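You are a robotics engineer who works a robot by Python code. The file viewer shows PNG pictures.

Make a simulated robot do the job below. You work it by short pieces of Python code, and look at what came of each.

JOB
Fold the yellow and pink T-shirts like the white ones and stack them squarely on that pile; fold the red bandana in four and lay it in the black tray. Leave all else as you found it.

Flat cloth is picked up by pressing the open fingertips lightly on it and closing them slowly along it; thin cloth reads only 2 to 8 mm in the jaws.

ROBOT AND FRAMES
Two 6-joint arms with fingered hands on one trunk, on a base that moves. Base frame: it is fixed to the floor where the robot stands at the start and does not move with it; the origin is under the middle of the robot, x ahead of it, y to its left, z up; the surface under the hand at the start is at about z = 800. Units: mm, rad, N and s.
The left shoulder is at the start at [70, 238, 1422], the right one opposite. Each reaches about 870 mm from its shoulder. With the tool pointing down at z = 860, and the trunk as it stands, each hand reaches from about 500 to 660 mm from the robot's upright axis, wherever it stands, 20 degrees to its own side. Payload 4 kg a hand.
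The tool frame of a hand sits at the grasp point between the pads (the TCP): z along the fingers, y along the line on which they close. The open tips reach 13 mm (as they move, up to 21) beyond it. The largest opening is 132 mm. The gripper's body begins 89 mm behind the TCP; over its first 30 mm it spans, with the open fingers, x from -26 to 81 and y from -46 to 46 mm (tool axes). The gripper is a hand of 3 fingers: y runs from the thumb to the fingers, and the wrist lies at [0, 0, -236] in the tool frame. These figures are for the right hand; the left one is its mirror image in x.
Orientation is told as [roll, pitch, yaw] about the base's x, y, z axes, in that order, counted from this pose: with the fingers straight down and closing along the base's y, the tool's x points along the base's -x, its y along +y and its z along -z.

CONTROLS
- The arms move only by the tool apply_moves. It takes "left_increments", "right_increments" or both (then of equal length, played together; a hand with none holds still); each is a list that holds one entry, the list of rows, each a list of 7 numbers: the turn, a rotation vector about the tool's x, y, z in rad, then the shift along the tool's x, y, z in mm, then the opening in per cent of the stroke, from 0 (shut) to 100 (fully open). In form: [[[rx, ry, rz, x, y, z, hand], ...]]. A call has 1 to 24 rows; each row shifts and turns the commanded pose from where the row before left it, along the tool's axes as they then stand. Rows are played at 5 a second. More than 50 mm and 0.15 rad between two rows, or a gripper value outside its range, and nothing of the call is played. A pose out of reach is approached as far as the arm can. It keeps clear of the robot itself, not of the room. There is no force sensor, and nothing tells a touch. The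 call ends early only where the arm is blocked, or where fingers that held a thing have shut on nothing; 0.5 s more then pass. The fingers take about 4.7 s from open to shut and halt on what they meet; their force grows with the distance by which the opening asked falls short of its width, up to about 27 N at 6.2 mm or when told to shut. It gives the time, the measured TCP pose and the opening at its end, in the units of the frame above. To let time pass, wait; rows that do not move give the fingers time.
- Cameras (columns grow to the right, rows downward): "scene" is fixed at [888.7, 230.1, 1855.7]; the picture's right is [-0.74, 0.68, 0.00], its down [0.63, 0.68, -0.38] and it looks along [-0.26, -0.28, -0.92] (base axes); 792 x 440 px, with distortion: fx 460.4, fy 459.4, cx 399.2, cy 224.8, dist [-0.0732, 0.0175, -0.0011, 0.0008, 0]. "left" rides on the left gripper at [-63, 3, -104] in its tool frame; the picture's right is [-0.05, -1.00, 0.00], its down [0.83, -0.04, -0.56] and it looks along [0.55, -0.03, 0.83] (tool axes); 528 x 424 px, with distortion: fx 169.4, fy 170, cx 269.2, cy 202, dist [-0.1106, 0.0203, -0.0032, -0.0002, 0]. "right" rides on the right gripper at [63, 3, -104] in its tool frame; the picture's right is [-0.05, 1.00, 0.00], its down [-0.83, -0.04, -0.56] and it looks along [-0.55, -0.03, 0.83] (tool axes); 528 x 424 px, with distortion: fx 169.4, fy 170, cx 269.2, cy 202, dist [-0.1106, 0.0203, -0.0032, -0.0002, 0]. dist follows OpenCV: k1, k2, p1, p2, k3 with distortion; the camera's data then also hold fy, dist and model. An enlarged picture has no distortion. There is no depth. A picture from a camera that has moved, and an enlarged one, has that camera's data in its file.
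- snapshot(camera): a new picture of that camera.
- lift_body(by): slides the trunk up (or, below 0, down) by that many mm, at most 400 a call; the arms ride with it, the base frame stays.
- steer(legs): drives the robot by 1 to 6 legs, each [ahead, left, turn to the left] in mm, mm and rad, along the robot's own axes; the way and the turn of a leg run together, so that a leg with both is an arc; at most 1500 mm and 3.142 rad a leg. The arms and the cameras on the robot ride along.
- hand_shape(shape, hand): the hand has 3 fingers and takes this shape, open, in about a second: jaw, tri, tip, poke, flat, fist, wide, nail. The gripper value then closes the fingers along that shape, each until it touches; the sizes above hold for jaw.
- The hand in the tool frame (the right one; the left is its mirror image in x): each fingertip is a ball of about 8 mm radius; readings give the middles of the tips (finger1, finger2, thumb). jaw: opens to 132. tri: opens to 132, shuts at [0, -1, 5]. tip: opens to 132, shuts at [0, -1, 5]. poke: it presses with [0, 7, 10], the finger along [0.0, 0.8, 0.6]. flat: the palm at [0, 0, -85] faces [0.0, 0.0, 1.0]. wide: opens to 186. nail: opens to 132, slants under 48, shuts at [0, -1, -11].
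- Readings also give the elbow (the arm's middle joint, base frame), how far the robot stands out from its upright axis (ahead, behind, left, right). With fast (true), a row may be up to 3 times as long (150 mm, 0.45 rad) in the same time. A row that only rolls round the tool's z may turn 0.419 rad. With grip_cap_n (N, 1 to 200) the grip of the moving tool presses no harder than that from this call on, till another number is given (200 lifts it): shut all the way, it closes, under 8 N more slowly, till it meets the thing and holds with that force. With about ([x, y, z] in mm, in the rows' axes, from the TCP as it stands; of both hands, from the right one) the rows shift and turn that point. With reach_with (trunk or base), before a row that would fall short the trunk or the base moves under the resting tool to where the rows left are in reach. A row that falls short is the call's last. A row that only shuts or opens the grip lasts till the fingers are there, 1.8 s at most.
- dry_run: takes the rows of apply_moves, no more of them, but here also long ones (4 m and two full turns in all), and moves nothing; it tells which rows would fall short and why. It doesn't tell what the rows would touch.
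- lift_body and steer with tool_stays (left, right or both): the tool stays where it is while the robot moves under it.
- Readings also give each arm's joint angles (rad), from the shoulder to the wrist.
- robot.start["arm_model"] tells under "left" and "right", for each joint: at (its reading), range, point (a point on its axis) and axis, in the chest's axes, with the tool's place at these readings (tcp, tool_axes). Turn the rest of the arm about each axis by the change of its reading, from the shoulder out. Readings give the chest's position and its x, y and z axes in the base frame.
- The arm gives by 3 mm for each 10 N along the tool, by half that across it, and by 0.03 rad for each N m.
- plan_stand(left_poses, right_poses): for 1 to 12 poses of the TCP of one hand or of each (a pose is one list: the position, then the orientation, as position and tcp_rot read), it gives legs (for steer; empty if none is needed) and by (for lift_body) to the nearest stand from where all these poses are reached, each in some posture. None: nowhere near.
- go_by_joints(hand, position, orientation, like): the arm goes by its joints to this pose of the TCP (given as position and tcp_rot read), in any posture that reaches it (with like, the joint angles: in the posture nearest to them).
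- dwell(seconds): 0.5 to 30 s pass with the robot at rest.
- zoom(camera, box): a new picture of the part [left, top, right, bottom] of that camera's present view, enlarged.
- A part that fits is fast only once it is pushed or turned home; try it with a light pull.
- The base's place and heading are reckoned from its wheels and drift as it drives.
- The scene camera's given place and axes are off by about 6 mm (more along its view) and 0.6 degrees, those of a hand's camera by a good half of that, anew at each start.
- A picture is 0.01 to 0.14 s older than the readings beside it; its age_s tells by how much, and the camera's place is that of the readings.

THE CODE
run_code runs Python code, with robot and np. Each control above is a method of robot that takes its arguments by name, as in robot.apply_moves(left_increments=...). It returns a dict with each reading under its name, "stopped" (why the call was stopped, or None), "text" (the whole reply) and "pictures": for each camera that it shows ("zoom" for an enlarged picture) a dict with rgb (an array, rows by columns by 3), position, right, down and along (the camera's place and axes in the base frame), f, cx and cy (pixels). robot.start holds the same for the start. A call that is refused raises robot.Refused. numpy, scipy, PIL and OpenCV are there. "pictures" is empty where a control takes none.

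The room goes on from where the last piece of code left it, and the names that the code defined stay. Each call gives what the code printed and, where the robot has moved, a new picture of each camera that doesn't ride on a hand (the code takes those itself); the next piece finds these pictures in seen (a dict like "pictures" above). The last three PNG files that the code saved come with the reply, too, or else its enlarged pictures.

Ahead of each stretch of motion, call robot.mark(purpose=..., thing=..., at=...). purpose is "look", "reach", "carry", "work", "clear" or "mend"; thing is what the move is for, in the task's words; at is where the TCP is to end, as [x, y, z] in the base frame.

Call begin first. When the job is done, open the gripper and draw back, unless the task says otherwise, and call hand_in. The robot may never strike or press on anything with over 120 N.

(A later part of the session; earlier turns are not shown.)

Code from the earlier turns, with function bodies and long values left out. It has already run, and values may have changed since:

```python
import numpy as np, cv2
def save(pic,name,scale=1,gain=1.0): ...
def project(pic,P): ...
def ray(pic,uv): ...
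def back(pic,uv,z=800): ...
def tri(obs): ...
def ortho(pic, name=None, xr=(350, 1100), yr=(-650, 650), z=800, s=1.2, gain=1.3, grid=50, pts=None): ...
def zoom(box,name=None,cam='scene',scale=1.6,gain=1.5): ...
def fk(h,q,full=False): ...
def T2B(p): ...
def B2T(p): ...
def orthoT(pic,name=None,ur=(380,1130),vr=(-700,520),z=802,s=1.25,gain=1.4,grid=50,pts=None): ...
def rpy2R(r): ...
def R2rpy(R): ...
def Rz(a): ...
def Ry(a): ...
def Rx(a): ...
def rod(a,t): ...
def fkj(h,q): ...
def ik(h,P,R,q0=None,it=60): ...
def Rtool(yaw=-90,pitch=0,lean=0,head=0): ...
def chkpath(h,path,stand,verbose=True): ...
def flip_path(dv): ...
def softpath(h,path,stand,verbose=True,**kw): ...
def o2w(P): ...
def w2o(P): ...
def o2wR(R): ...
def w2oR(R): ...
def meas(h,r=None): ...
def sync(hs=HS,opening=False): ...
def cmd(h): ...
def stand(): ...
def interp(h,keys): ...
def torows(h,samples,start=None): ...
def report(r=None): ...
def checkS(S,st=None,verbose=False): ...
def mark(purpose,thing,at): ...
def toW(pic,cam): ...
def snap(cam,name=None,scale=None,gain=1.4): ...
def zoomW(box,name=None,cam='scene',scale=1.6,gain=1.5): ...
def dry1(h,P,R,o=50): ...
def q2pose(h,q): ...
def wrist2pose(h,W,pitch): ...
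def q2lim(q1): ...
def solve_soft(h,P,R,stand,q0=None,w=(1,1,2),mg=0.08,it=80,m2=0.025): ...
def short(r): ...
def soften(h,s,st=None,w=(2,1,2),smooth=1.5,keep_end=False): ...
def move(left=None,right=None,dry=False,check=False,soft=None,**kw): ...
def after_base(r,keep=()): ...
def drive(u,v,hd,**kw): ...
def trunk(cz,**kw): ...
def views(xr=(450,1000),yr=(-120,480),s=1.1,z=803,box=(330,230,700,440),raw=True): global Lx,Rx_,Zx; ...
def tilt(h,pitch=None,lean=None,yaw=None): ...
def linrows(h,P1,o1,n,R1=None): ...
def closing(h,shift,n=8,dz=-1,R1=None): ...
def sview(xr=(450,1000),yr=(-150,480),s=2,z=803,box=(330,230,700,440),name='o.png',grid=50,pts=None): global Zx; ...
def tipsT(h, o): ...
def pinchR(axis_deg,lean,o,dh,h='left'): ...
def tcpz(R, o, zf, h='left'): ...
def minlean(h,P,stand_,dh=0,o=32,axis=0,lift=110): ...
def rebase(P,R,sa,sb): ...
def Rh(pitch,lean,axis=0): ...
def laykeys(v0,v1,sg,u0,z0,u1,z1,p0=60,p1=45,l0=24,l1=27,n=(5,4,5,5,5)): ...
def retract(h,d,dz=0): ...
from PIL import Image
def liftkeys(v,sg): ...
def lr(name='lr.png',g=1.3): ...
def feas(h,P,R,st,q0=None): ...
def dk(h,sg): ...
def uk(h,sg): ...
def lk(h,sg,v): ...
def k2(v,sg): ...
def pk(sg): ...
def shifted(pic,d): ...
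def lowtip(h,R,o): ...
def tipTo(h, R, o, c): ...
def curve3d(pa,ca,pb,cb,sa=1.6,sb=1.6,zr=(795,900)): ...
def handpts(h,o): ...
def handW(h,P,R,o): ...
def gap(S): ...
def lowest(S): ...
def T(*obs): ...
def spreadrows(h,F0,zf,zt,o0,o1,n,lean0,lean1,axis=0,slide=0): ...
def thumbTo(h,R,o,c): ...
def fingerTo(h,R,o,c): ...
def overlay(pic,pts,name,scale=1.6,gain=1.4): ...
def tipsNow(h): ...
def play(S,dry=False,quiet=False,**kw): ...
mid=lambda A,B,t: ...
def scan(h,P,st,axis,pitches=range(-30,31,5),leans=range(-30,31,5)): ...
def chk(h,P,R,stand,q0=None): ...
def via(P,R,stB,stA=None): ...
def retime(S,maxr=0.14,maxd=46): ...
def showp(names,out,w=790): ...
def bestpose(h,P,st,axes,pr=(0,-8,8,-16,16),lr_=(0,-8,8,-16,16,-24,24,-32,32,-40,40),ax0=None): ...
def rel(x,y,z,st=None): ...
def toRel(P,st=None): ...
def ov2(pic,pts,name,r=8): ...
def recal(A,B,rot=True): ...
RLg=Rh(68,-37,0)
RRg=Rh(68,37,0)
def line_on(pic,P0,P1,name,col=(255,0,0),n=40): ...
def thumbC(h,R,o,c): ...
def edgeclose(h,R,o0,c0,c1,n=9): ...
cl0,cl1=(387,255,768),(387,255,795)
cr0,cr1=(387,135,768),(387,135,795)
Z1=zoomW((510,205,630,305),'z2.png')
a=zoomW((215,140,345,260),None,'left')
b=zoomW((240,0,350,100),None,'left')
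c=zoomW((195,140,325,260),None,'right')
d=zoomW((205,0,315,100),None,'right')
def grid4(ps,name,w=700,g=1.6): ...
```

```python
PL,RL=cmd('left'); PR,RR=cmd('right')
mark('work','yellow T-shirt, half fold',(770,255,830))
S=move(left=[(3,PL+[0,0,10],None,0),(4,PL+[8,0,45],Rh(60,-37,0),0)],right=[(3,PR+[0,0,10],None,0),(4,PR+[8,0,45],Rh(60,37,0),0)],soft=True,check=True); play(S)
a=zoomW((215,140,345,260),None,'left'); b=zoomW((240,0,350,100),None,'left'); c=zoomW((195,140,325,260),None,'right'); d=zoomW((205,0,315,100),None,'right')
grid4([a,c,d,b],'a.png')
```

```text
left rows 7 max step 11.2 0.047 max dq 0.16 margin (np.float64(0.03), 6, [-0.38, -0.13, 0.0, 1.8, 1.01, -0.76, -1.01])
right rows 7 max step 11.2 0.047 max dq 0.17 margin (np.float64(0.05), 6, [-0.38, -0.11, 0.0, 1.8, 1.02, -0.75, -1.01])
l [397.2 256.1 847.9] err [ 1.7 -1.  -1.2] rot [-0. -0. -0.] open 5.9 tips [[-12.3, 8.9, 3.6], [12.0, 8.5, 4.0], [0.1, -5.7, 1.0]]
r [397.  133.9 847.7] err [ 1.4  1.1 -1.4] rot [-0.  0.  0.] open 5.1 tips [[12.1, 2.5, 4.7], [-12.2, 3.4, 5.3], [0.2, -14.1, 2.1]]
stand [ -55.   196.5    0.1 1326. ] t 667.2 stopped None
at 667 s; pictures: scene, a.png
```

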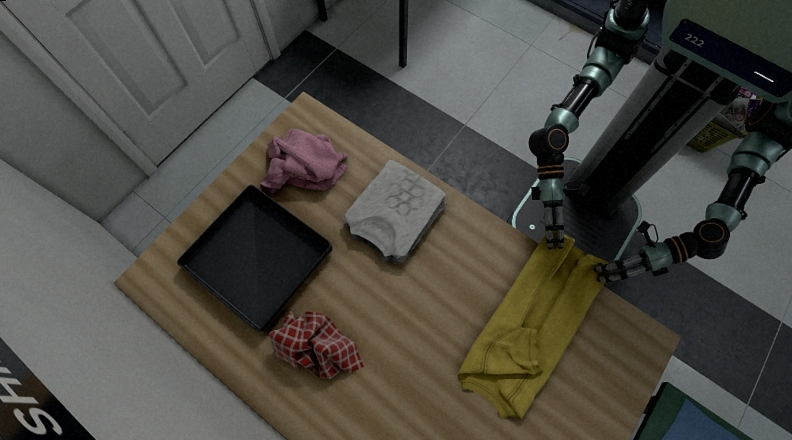

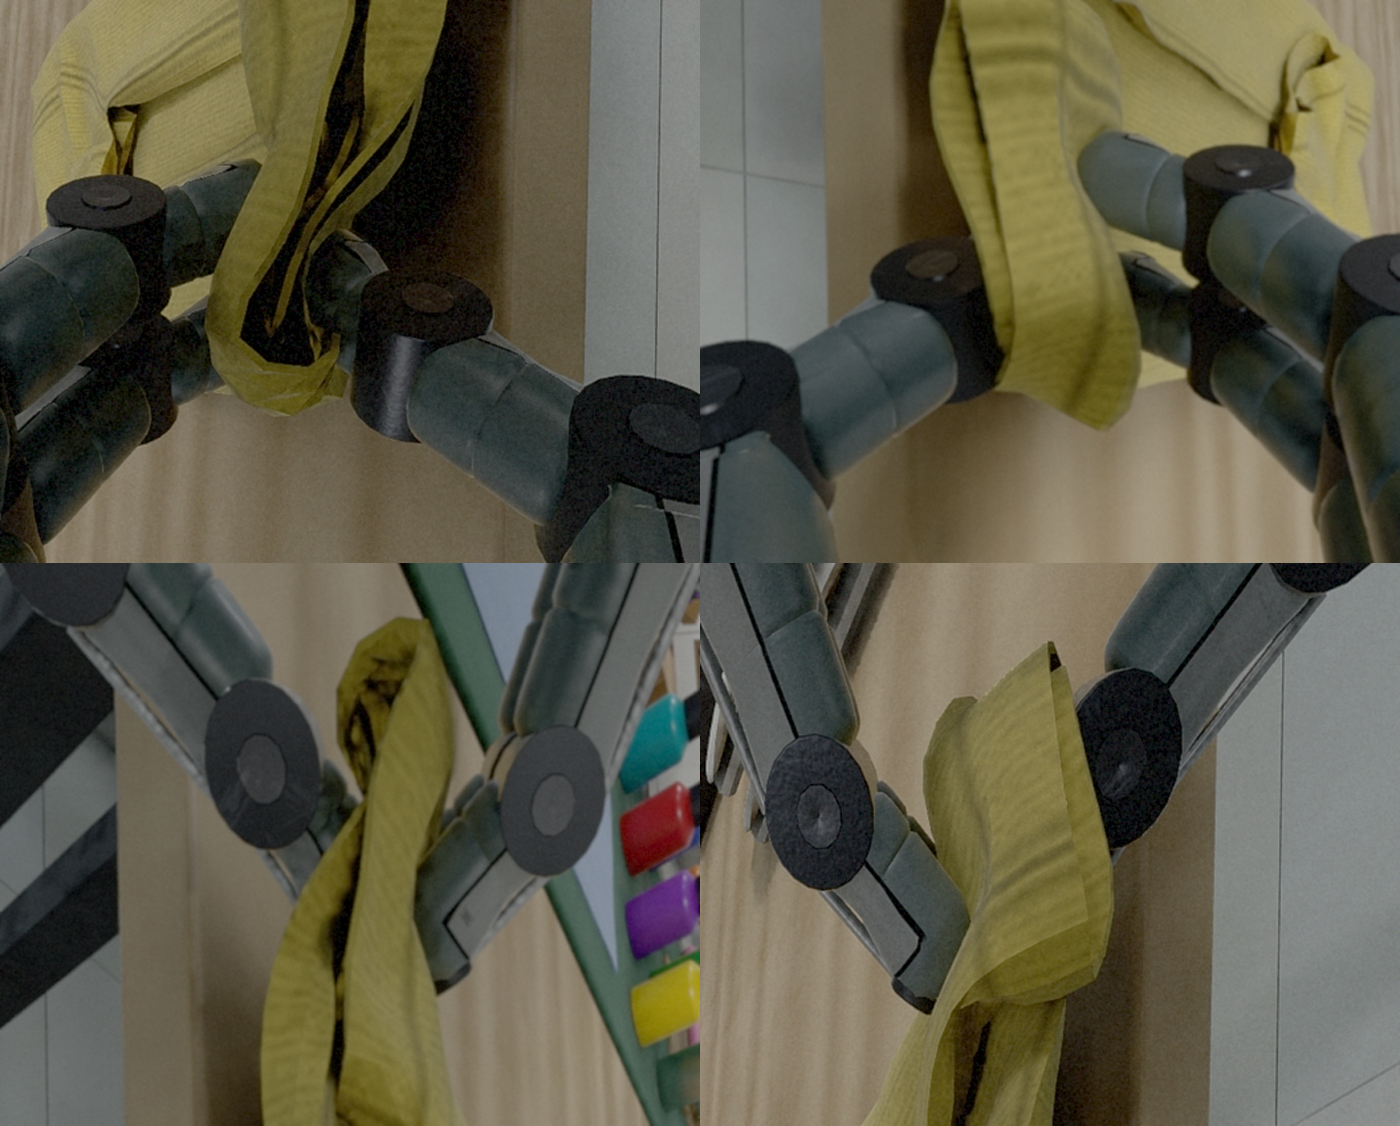

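```python
S=move(left=[(8,(414,257,908),Rh(8,-37,0),0)],right=[(8,(414,133,908),Rh(8,37,0),0)],soft=True,check=True); print(gap(S)); play(S)
drive(262,196,0)
views(xr=(430,890),yr=(-60,440),s=1.25,z=807,box=(400,200,680,440),raw=False); lr()
```

```text
left rows 8 max step 10.1 0.151 max dq 0.2 margin (np.float64(0.03), 1, [-0.32, -0.13, 0.0, 1.88, 0.79, -0.95, -0.68])
right rows 8 max step 10.1 0.151 max dq 0.2 margin (np.float64(0.03), 2, [-0.27, -0.13, 0.0, 1.93, 0.66, -1.1, -0.46])
[83, 83, 83, 83, 83, 83, 83, 83]
l [414.9 256.6 906.8] err [ 0.9 -0.4 -1.2] rot [0. 0. 0.] open 4.1 tips [[-11.8, 7.9, 3.7], [11.5, 6.5, 4.2], [0.4, -6.3, 2.4]]
r [414.7 134.  907. ] err [ 0.7  1.  -1. ] rot [-0. -0. -0.] open 4.9 tips [[12.0, 0.5, 5.4], [-12.2, 3.4, 5.3], [0.1, -14.5, 2.4]]
stand [ -55.   196.5    0.1 1326. ] t 669.8 stopped None
l [736.6 251.4 906.9] err [0. 0. 0.] rot [0. 0. 0.] open 4.1 tips [[-11.8, 7.9, 3.7], [11.5, 6.5, 4.2], [0.4, -6.3, 2.4]]
r [735.5 128.7 906.9] err [0. 0. 0.] rot [0. 0. 0.] open 4.9 tips [[12.0, 0.5, 5.4], [-12.2, 3.4, 5.3], [0.1, -14.5, 2.4]]
stand [ 264.   193.3   -0.4 1326. ] t 672.7 stopped None
at 673 s; pictures: scene, z1.png, o.png, lr.png
```

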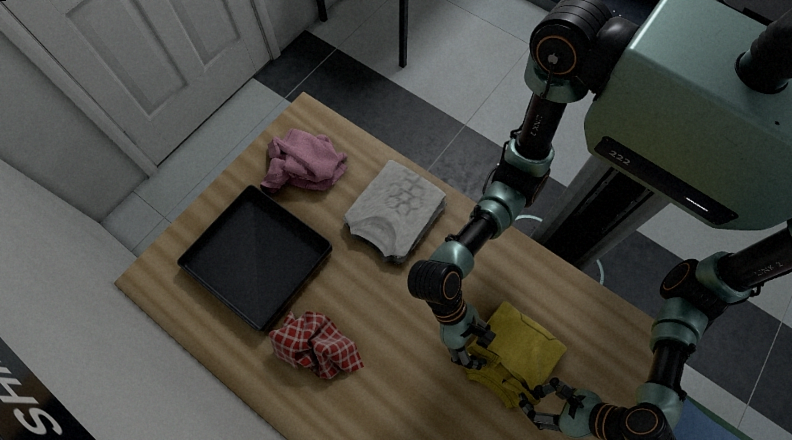

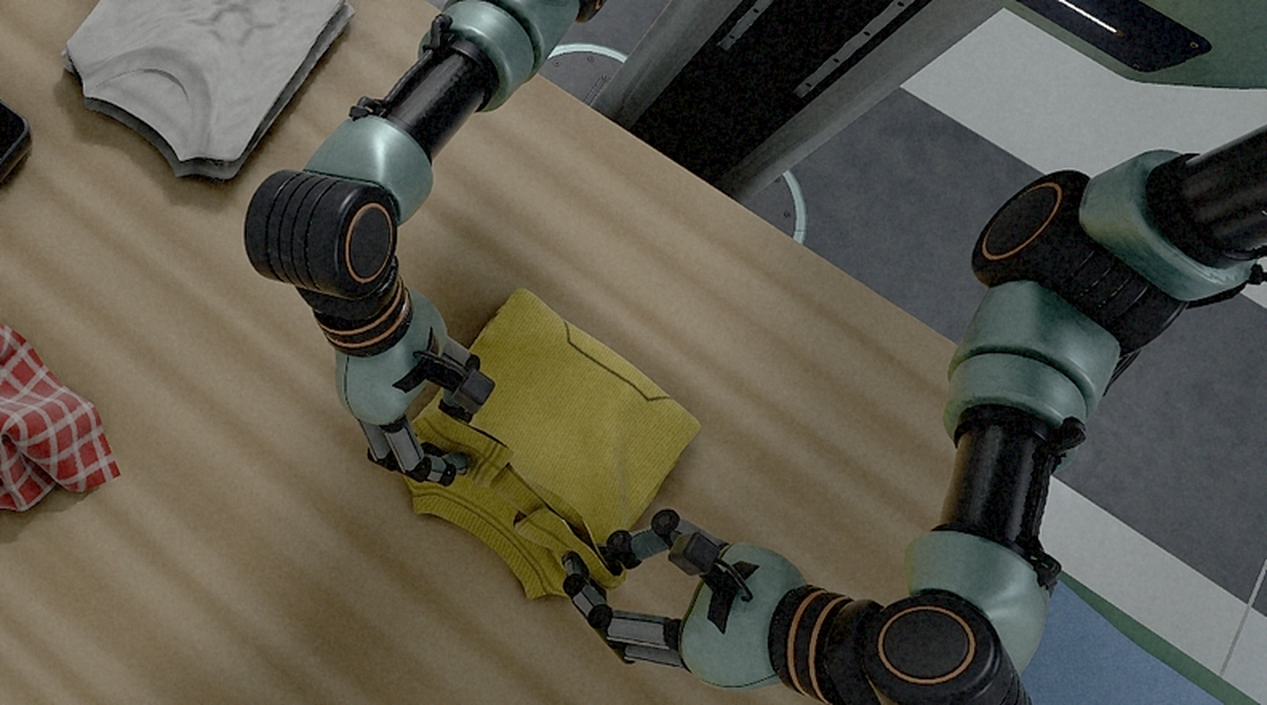

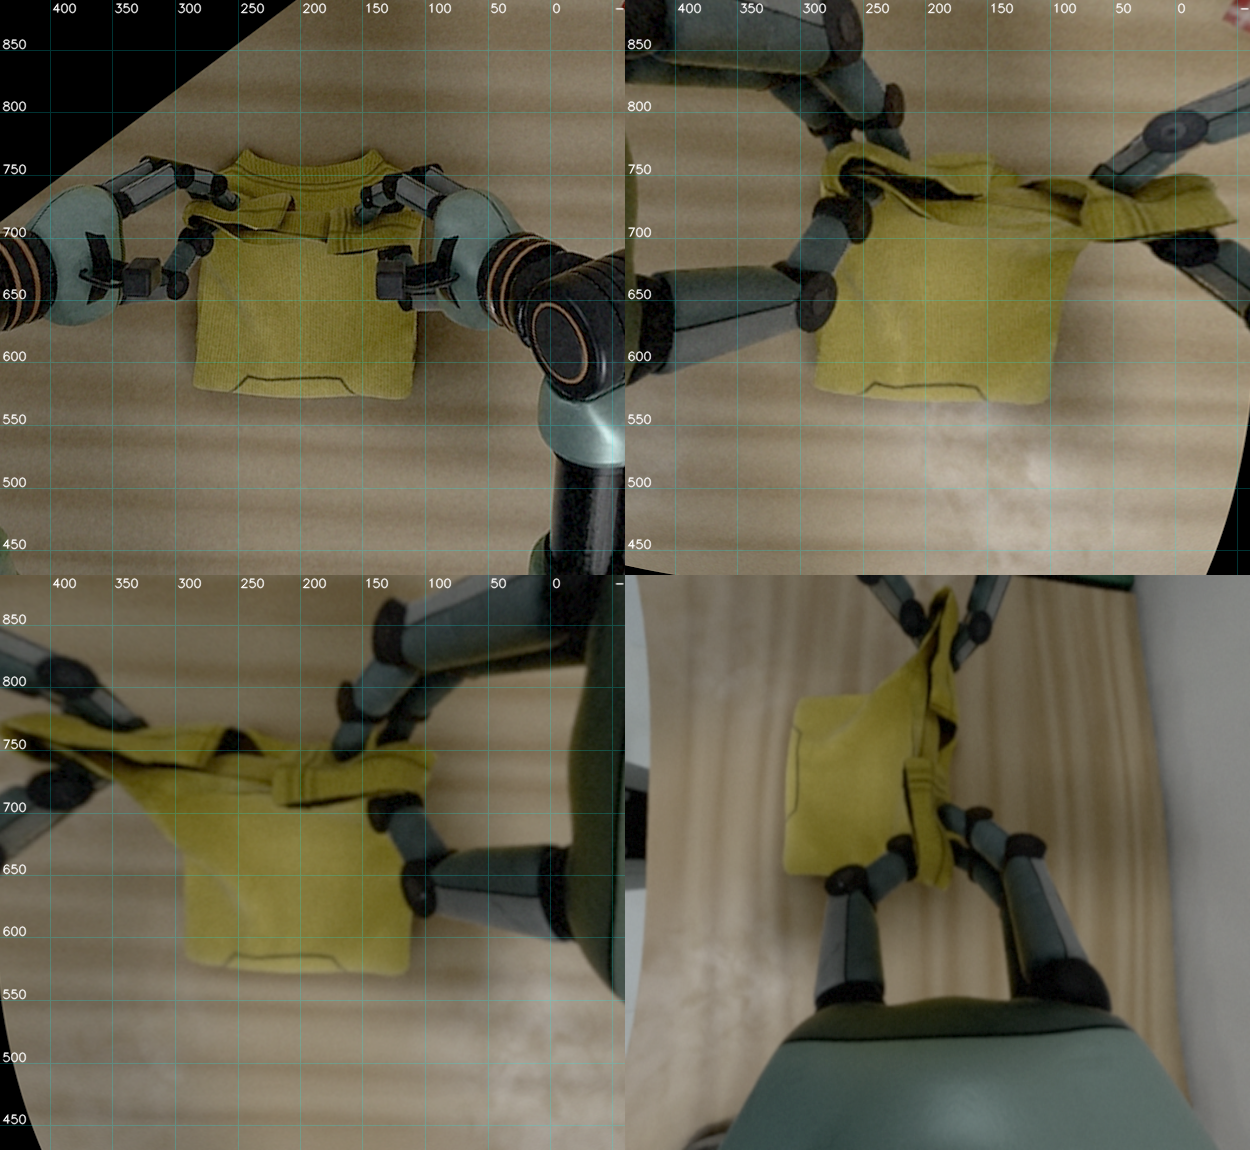

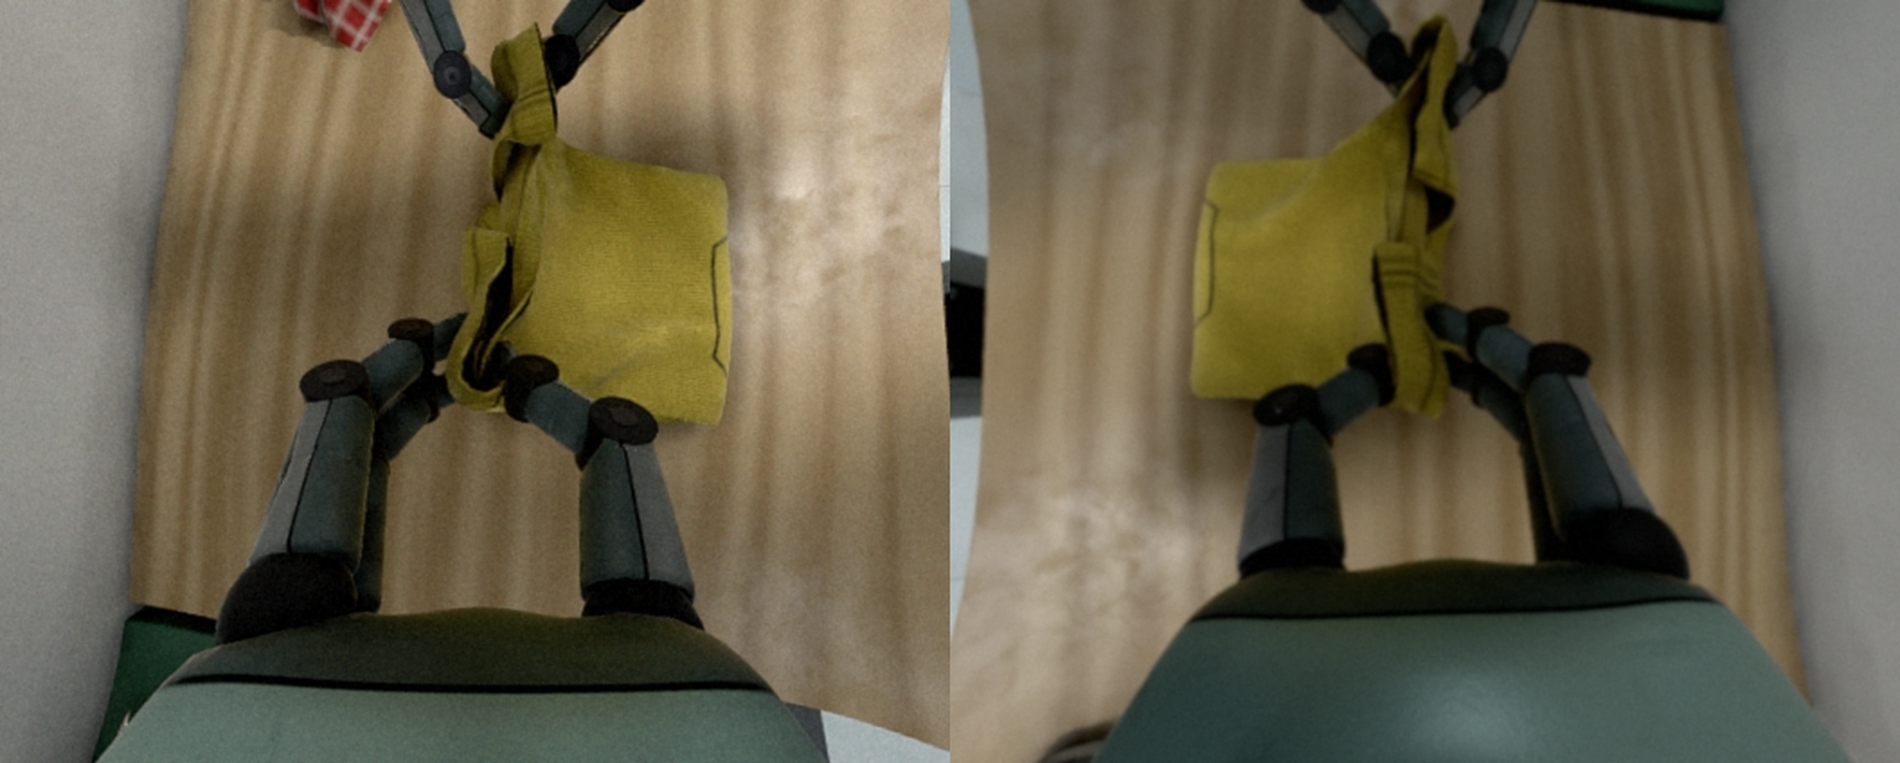

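```python
kl=[(4,(696,257,908),Rh(-4,-37,0),0),(4,(708,258,866),Rh(-20,-37,0),0),(5,(731,258,833),Rh(-32,-37,0),0)]
kr=[(4,(696,135,908),Rh(-4,37,0),0),(4,(708,136,866),Rh(-20,37,0),0),(5,(731,136,833),Rh(-32,37,0),0)]
S=move(left=kl,right=kr,soft=True,check=True); print(gap(S),lowest(S)); play(S)
views(xr=(480,840),yr=(0,400),s=1.55,z=812,box=(430,260,630,440),raw=False); lr()
```

```text
left rows 13 max step 14.5 0.075 max dq 0.12 margin (np.float64(0.04), 0, [0.12, -0.12, 0.0, 1.8, 0.55, -1.78, 0.13])
right rows 13 max step 14.5 0.074 max dq 0.12 margin (np.float64(0.03), 1, [0.11, -0.13, 0.0, 1.81, 0.56, -1.82, 0.16])
[81, 81, 81, 81, 81, 81, 81, 81, 81, 81, 81, 81, 81] {'left': [889, 889, 888, 888, 882, 870, 855, 843, 835, 826, 819, 813, 810], 'right': [889, 889, 888, 888, 882, 870, 855, 843, 835, 826, 819, 813, 810]}
l [730.7 257.8 832.9] err [-0.3 -0.2 -0.1] rot [-0.  0.  0.] open 3.8 tips [[-11.8, 7.9, 3.7], [11.5, 6.5, 4.2], [0.4, -6.3, 2.4]]
r [731.5 136.  832.9] err [ 0.5  0.  -0.1] rot [-0. -0. -0.] open 4.6 tips [[12.0, 0.5, 5.4], [-12.2, 3.4, 5.3], [0.1, -14.5, 2.4]]
stand [ 263.9  193.4   -0.4 1326. ] t 676.1 stopped None
at 676 s; pictures: scene, z1.png, o.png, lr.png
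```

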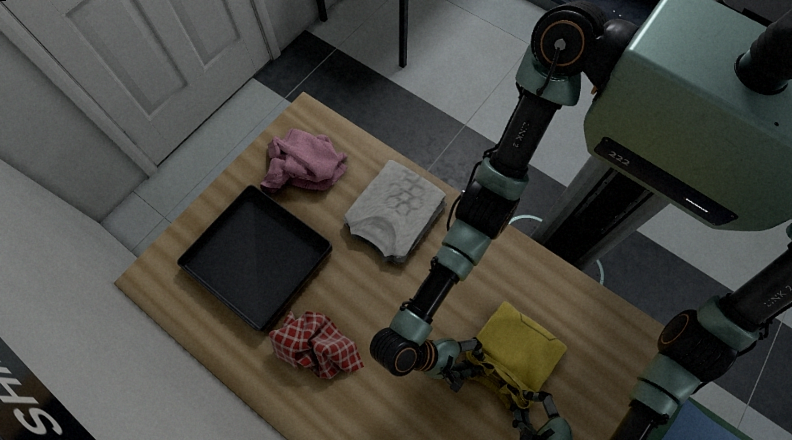

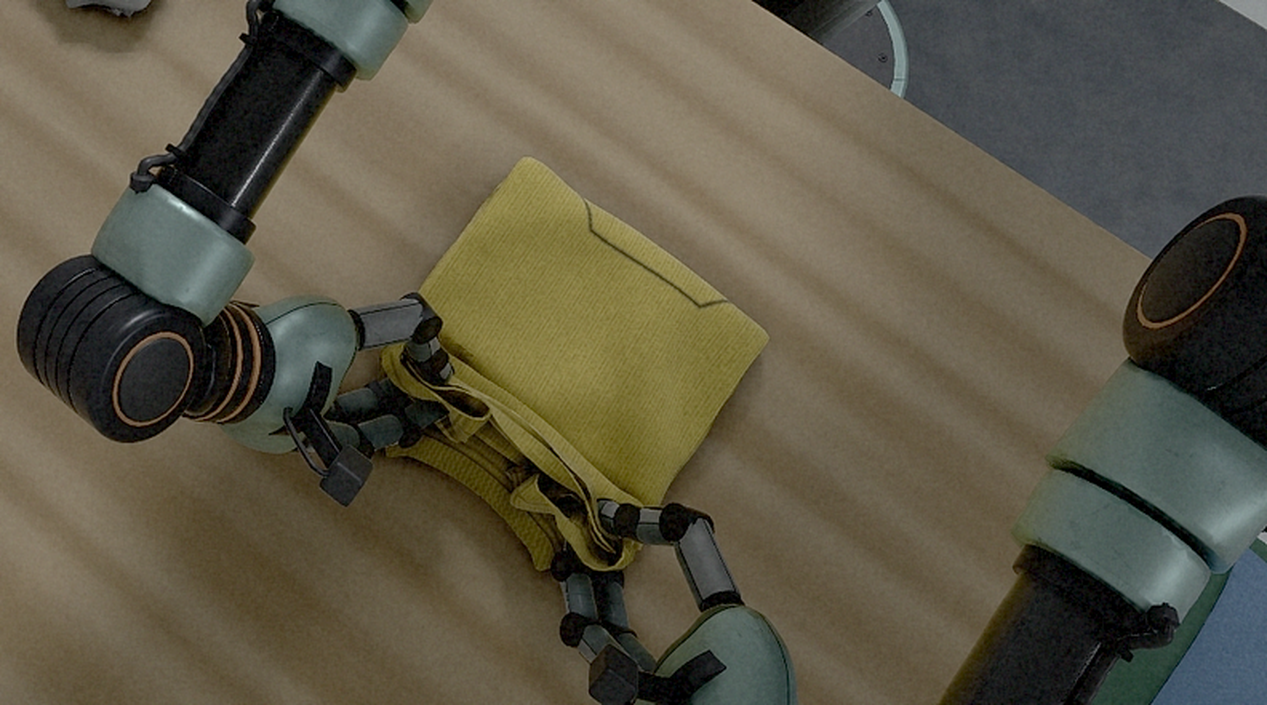

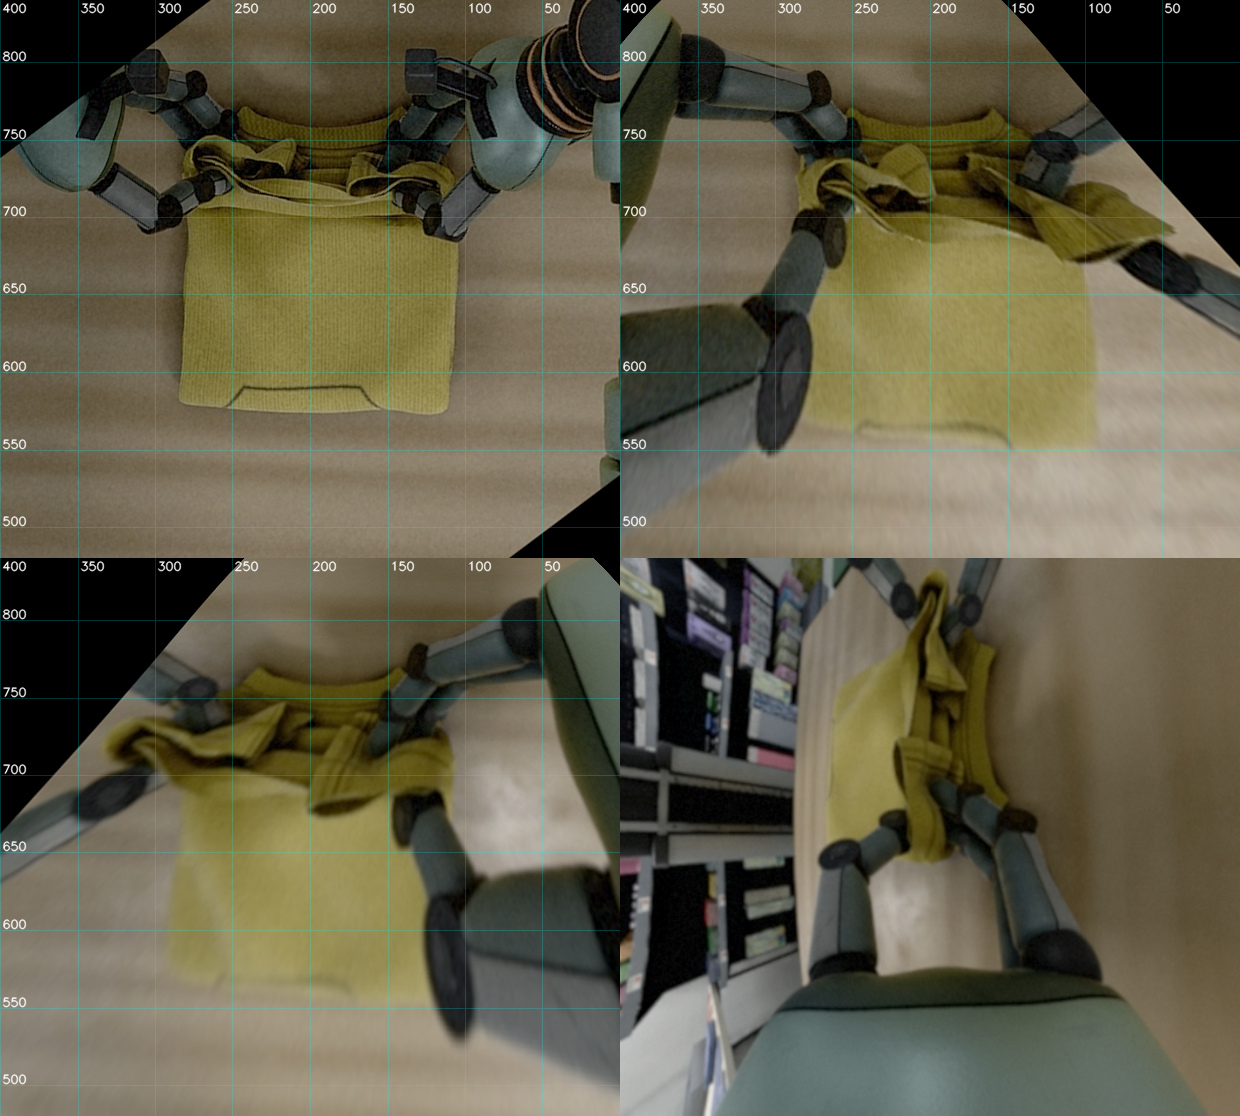

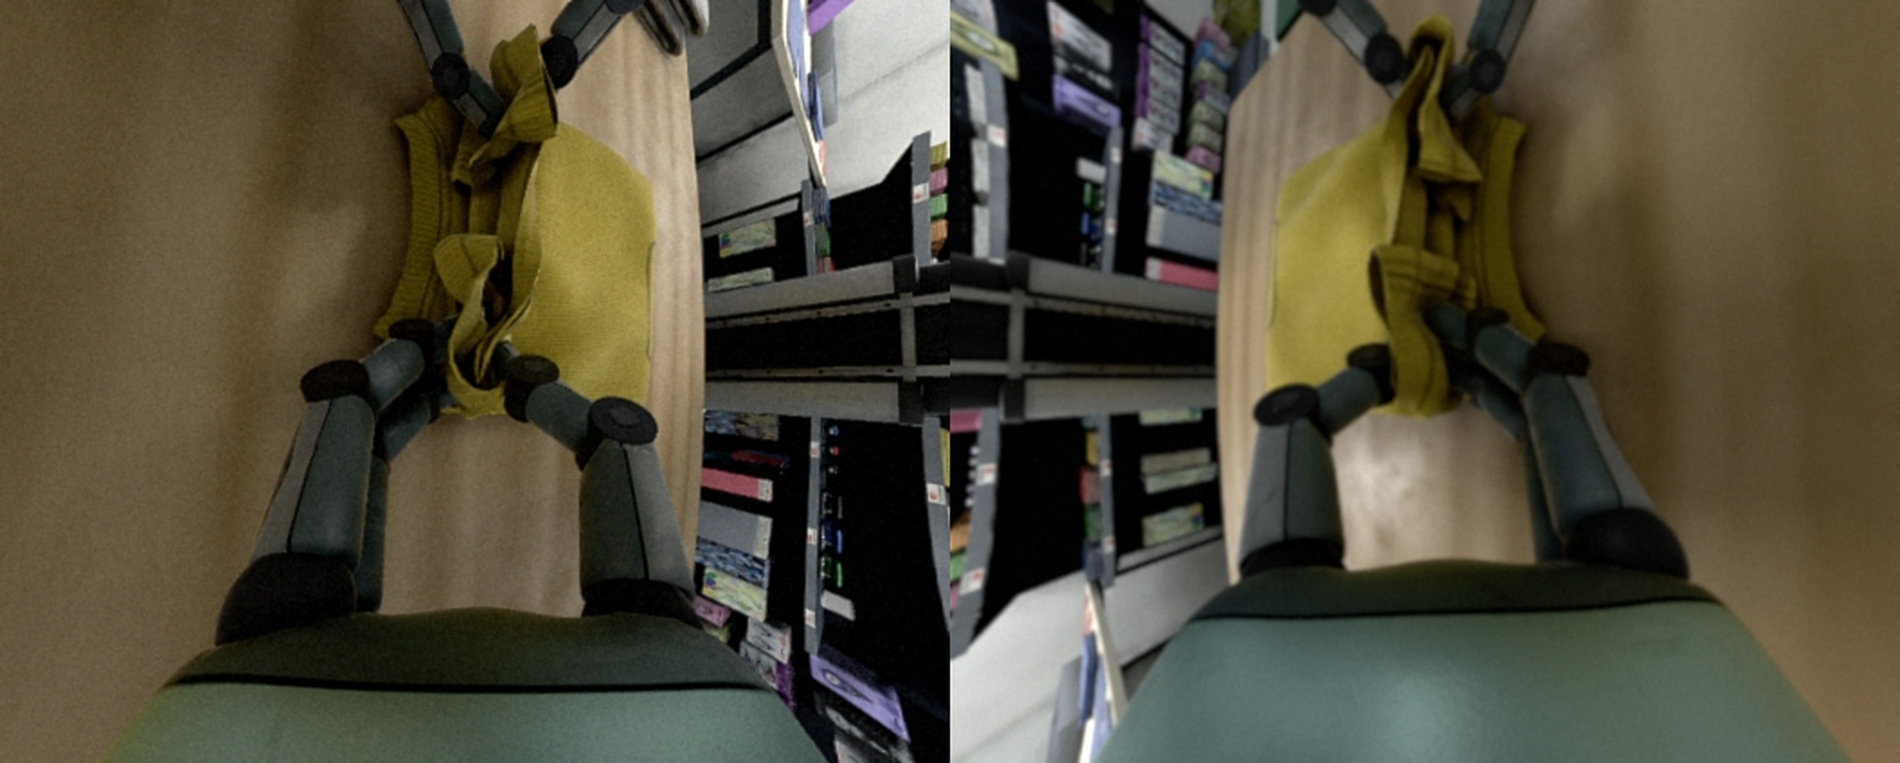

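```python
mark('mend','yellow T-shirt, half fold',(525,258,892))
S=move(left=[(7,(716,258,938),Rh(6,-37,0),0)],right=[(7,(716,136,938),Rh(6,37,0),0)],soft=True,check=True); play(S)
drive(75,194,0)
S=move(left=[(4,cmd('left')[0]+[0,0,-48],None,0)],right=[(4,cmd('right')[0]+[0,0,-48],None,0)],soft=True,check=True); play(S)
views(xr=(440,840),yr=(0,400),s=1.55,z=805,box=(430,220,660,440),raw=False); lr()
```

```text
left rows 7 max step 20.0 0.126 max dq 0.2 margin (np.float64(0.05), 6, [0.11, -0.11, 0.0, 1.91, 0.56, -1.87, 0.19])
right rows 7 max step 20.0 0.126 max dq 0.2 margin (np.float64(0.03), 5, [0.14, -0.13, 0.0, 1.83, 0.58, -1.87, 0.2])
l [715.6 258.1 938. ] err [-0.4  0.1  0. ] rot [-0. -0.  0.] open 3.8 tips [[-11.8, 7.9, 3.7], [11.5, 6.5, 4.2], [0.4, -6.3, 2.4]]
r [715.8 135.8 937.8] err [-0.2 -0.2 -0.2] rot [-0.  0. -0.] open 4.3 tips [[12.0, 0.5, 5.4], [-11.7, 2.5, 4.9], [-0.2, -14.2, 2.2]]
stand [ 263.9  193.4   -0.4 1326. ] t 678.6 stopped None
l [527.2 262.4 937.5] err [0. 0. 0.] rot [0. 0. 0.] open 3.8 tips [[-11.8, 7.9, 3.7], [11.5, 6.5, 4.2], [0.4, -6.3, 2.4]]
r [529.2 140.5 938.1] err [0. 0. 0.] rot [0. 0. 0.] open 4.3 tips [[12.0, 0.5, 5.4], [-11.7, 2.5, 4.9], [-0.2, -14.2, 2.2]]
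stand [  74.3  194.6    0.3 1326. ] t 680.9 stopped None
left rows 4 max step 15.1 0.0 max dq 0.04 margin (np.float64(0.04), 0, [0.11, -0.12, 0.0, 1.88, 0.55, -1.84, 0.17])
right rows 4 max step 15.1 0.0 max dq 0.04 margin (np.float64(0.05), 0, [0.11, -0.11, 0.0, 1.86, 0.61, -1.82, 0.17])
l [527.3 262.5 889.3] err [ 0.   0.1 -0.2] rot [-0.  0. -0.] open 3.8 tips [[-11.8, 7.9, 3.7], [11.5, 6.5, 4.2], [0.4, -6.3, 2.4]]
r [529.1 140.5 890.3] err [-0.1 -0.1  0.2] rot [ 0. -0. -0.] open 4.3 tips [[12.0, 0.5, 5.4], [-11.7, 2.5, 4.9], [-0.2, -14.2, 2.2]]
stand [  74.4  194.7    0.3 1326. ] t 682.3 stopped None
at 683 s; pictures: scene, z1.png, o.png, lr.png
```

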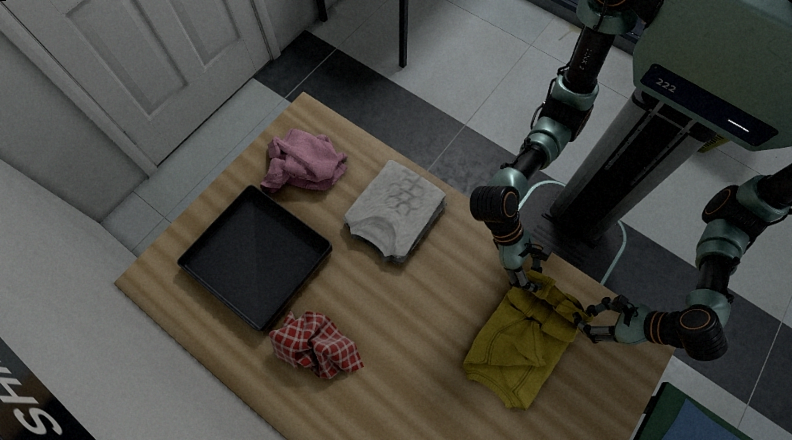

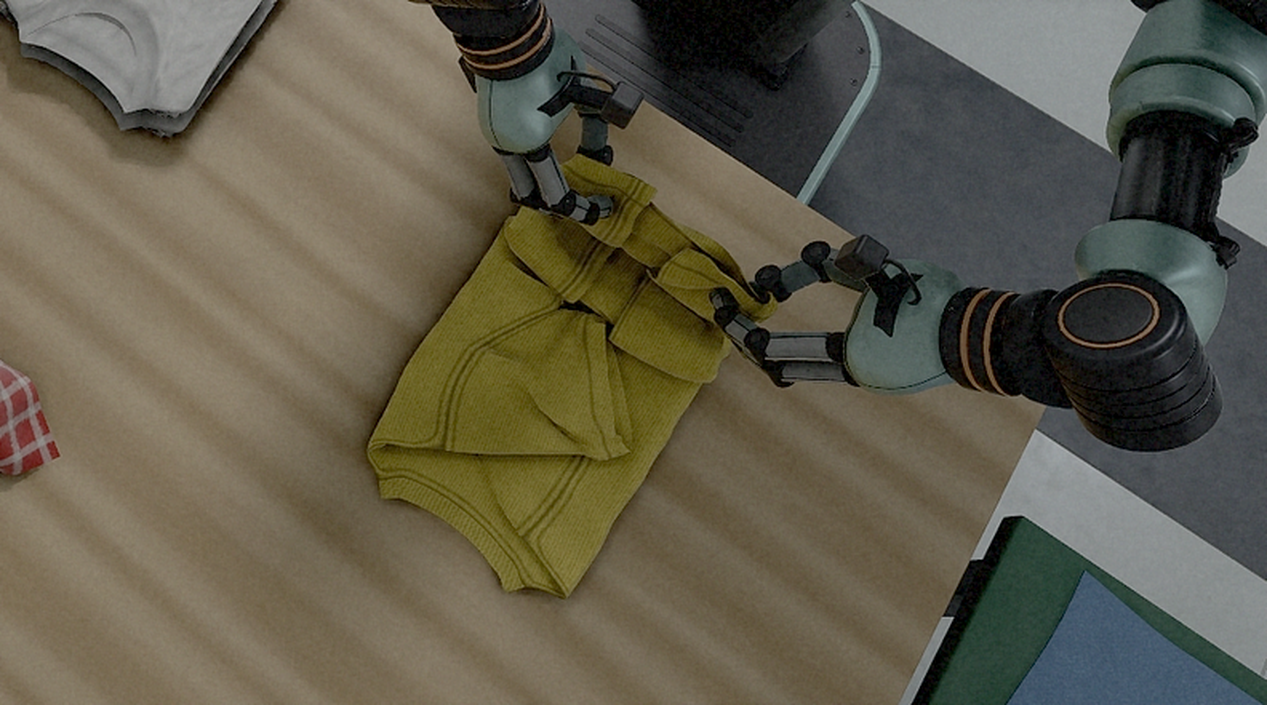

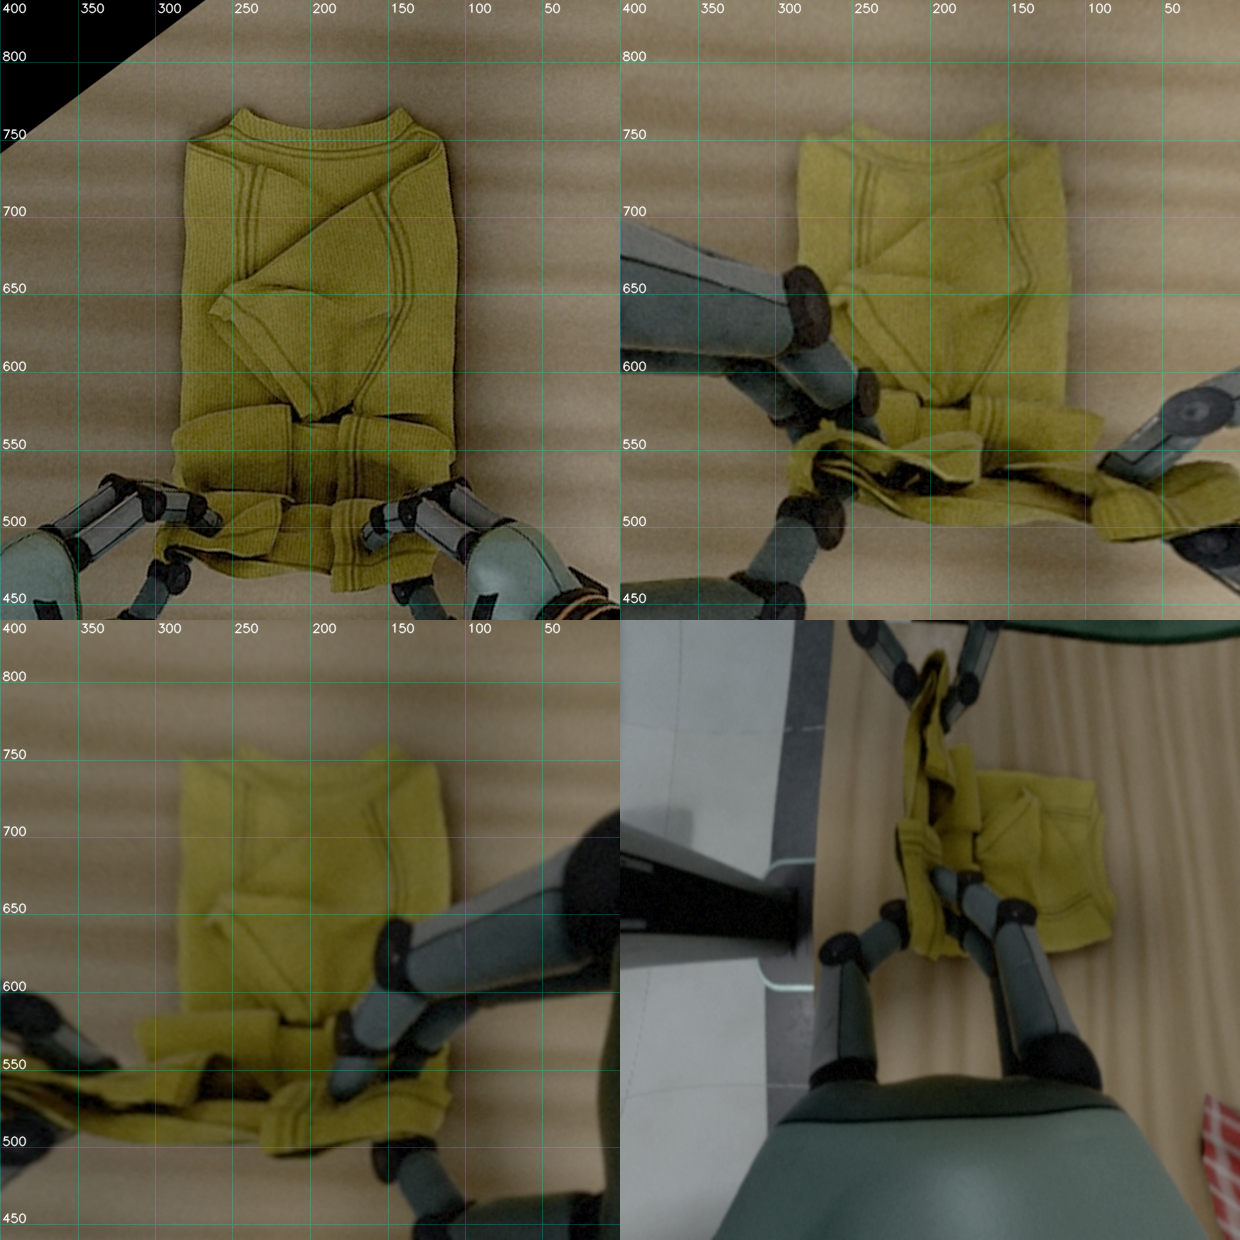

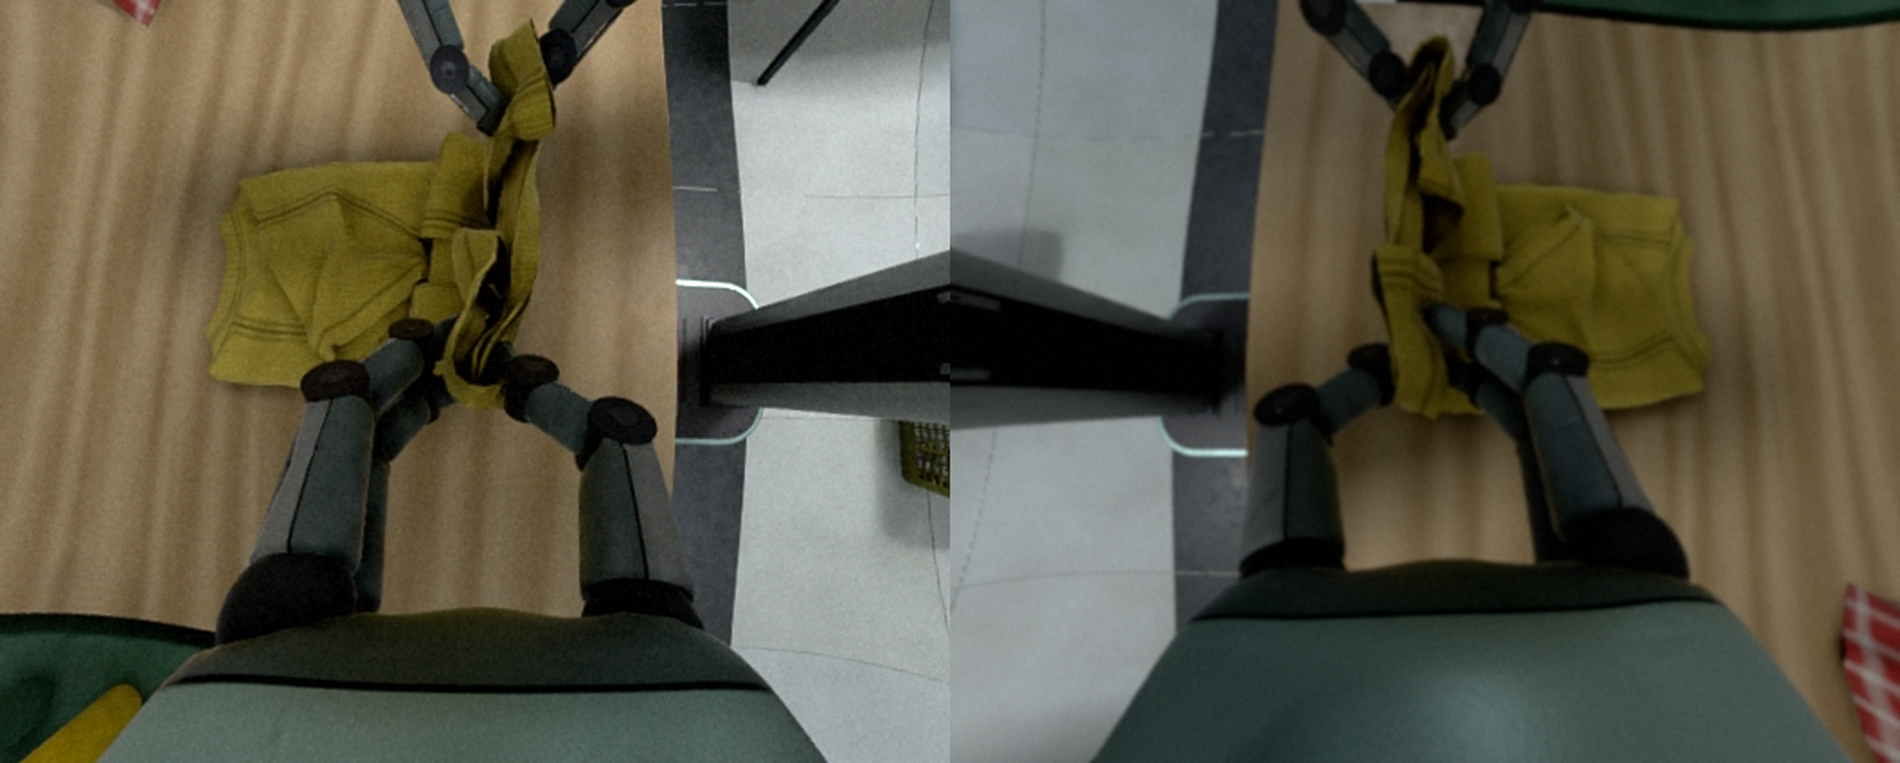

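```python
mark('mend','yellow T-shirt, half fold',(378,260,862))
S=move(left=[(4,cmd('left')[0]+[-20,-3,-26],Rh(28,-37,0),0)],right=[(4,cmd('right')[0]+[-22,-3,-26],Rh(28,37,0),0)],soft=True,check=True); play(S,quiet=True)
drive(-56,194,0)
views(xr=(340,800),yr=(0,400),s=1.4,z=805,box=(430,200,680,440),raw=False); lr()
```

```text
left rows 4 max step 10.3 0.121 max dq 0.13 margin (np.float64(0.03), 2, [-0.17, -0.13, 0.0, 1.93, 0.56, -1.42, -0.18])
right rows 4 max step 10.7 0.122 max dq 0.13 margin (np.float64(0.03), 2, [-0.17, -0.13, 0.0, 1.92, 0.58, -1.41, -0.18])
l [375.2 258.4 863.3] err [0. 0. 0.] rot [0. 0. 0.] open 3.5 tips [[-11.8, 7.9, 3.7], [11.5, 6.5, 4.2], [0.2, -5.7, 2.0]]
r [373.9 136.2 863.8] err [0. 0. 0.] rot [0. 0. 0.] open 4.3 tips [[12.0, 0.5, 5.4], [-11.7, 2.5, 4.9], [-0.2, -14.2, 2.2]]
stand [ -51.4  199.    -0.1 1326. ] t 686.5 stopped None
at 687 s; pictures: scene, z1.png, o.png, lr.png
```

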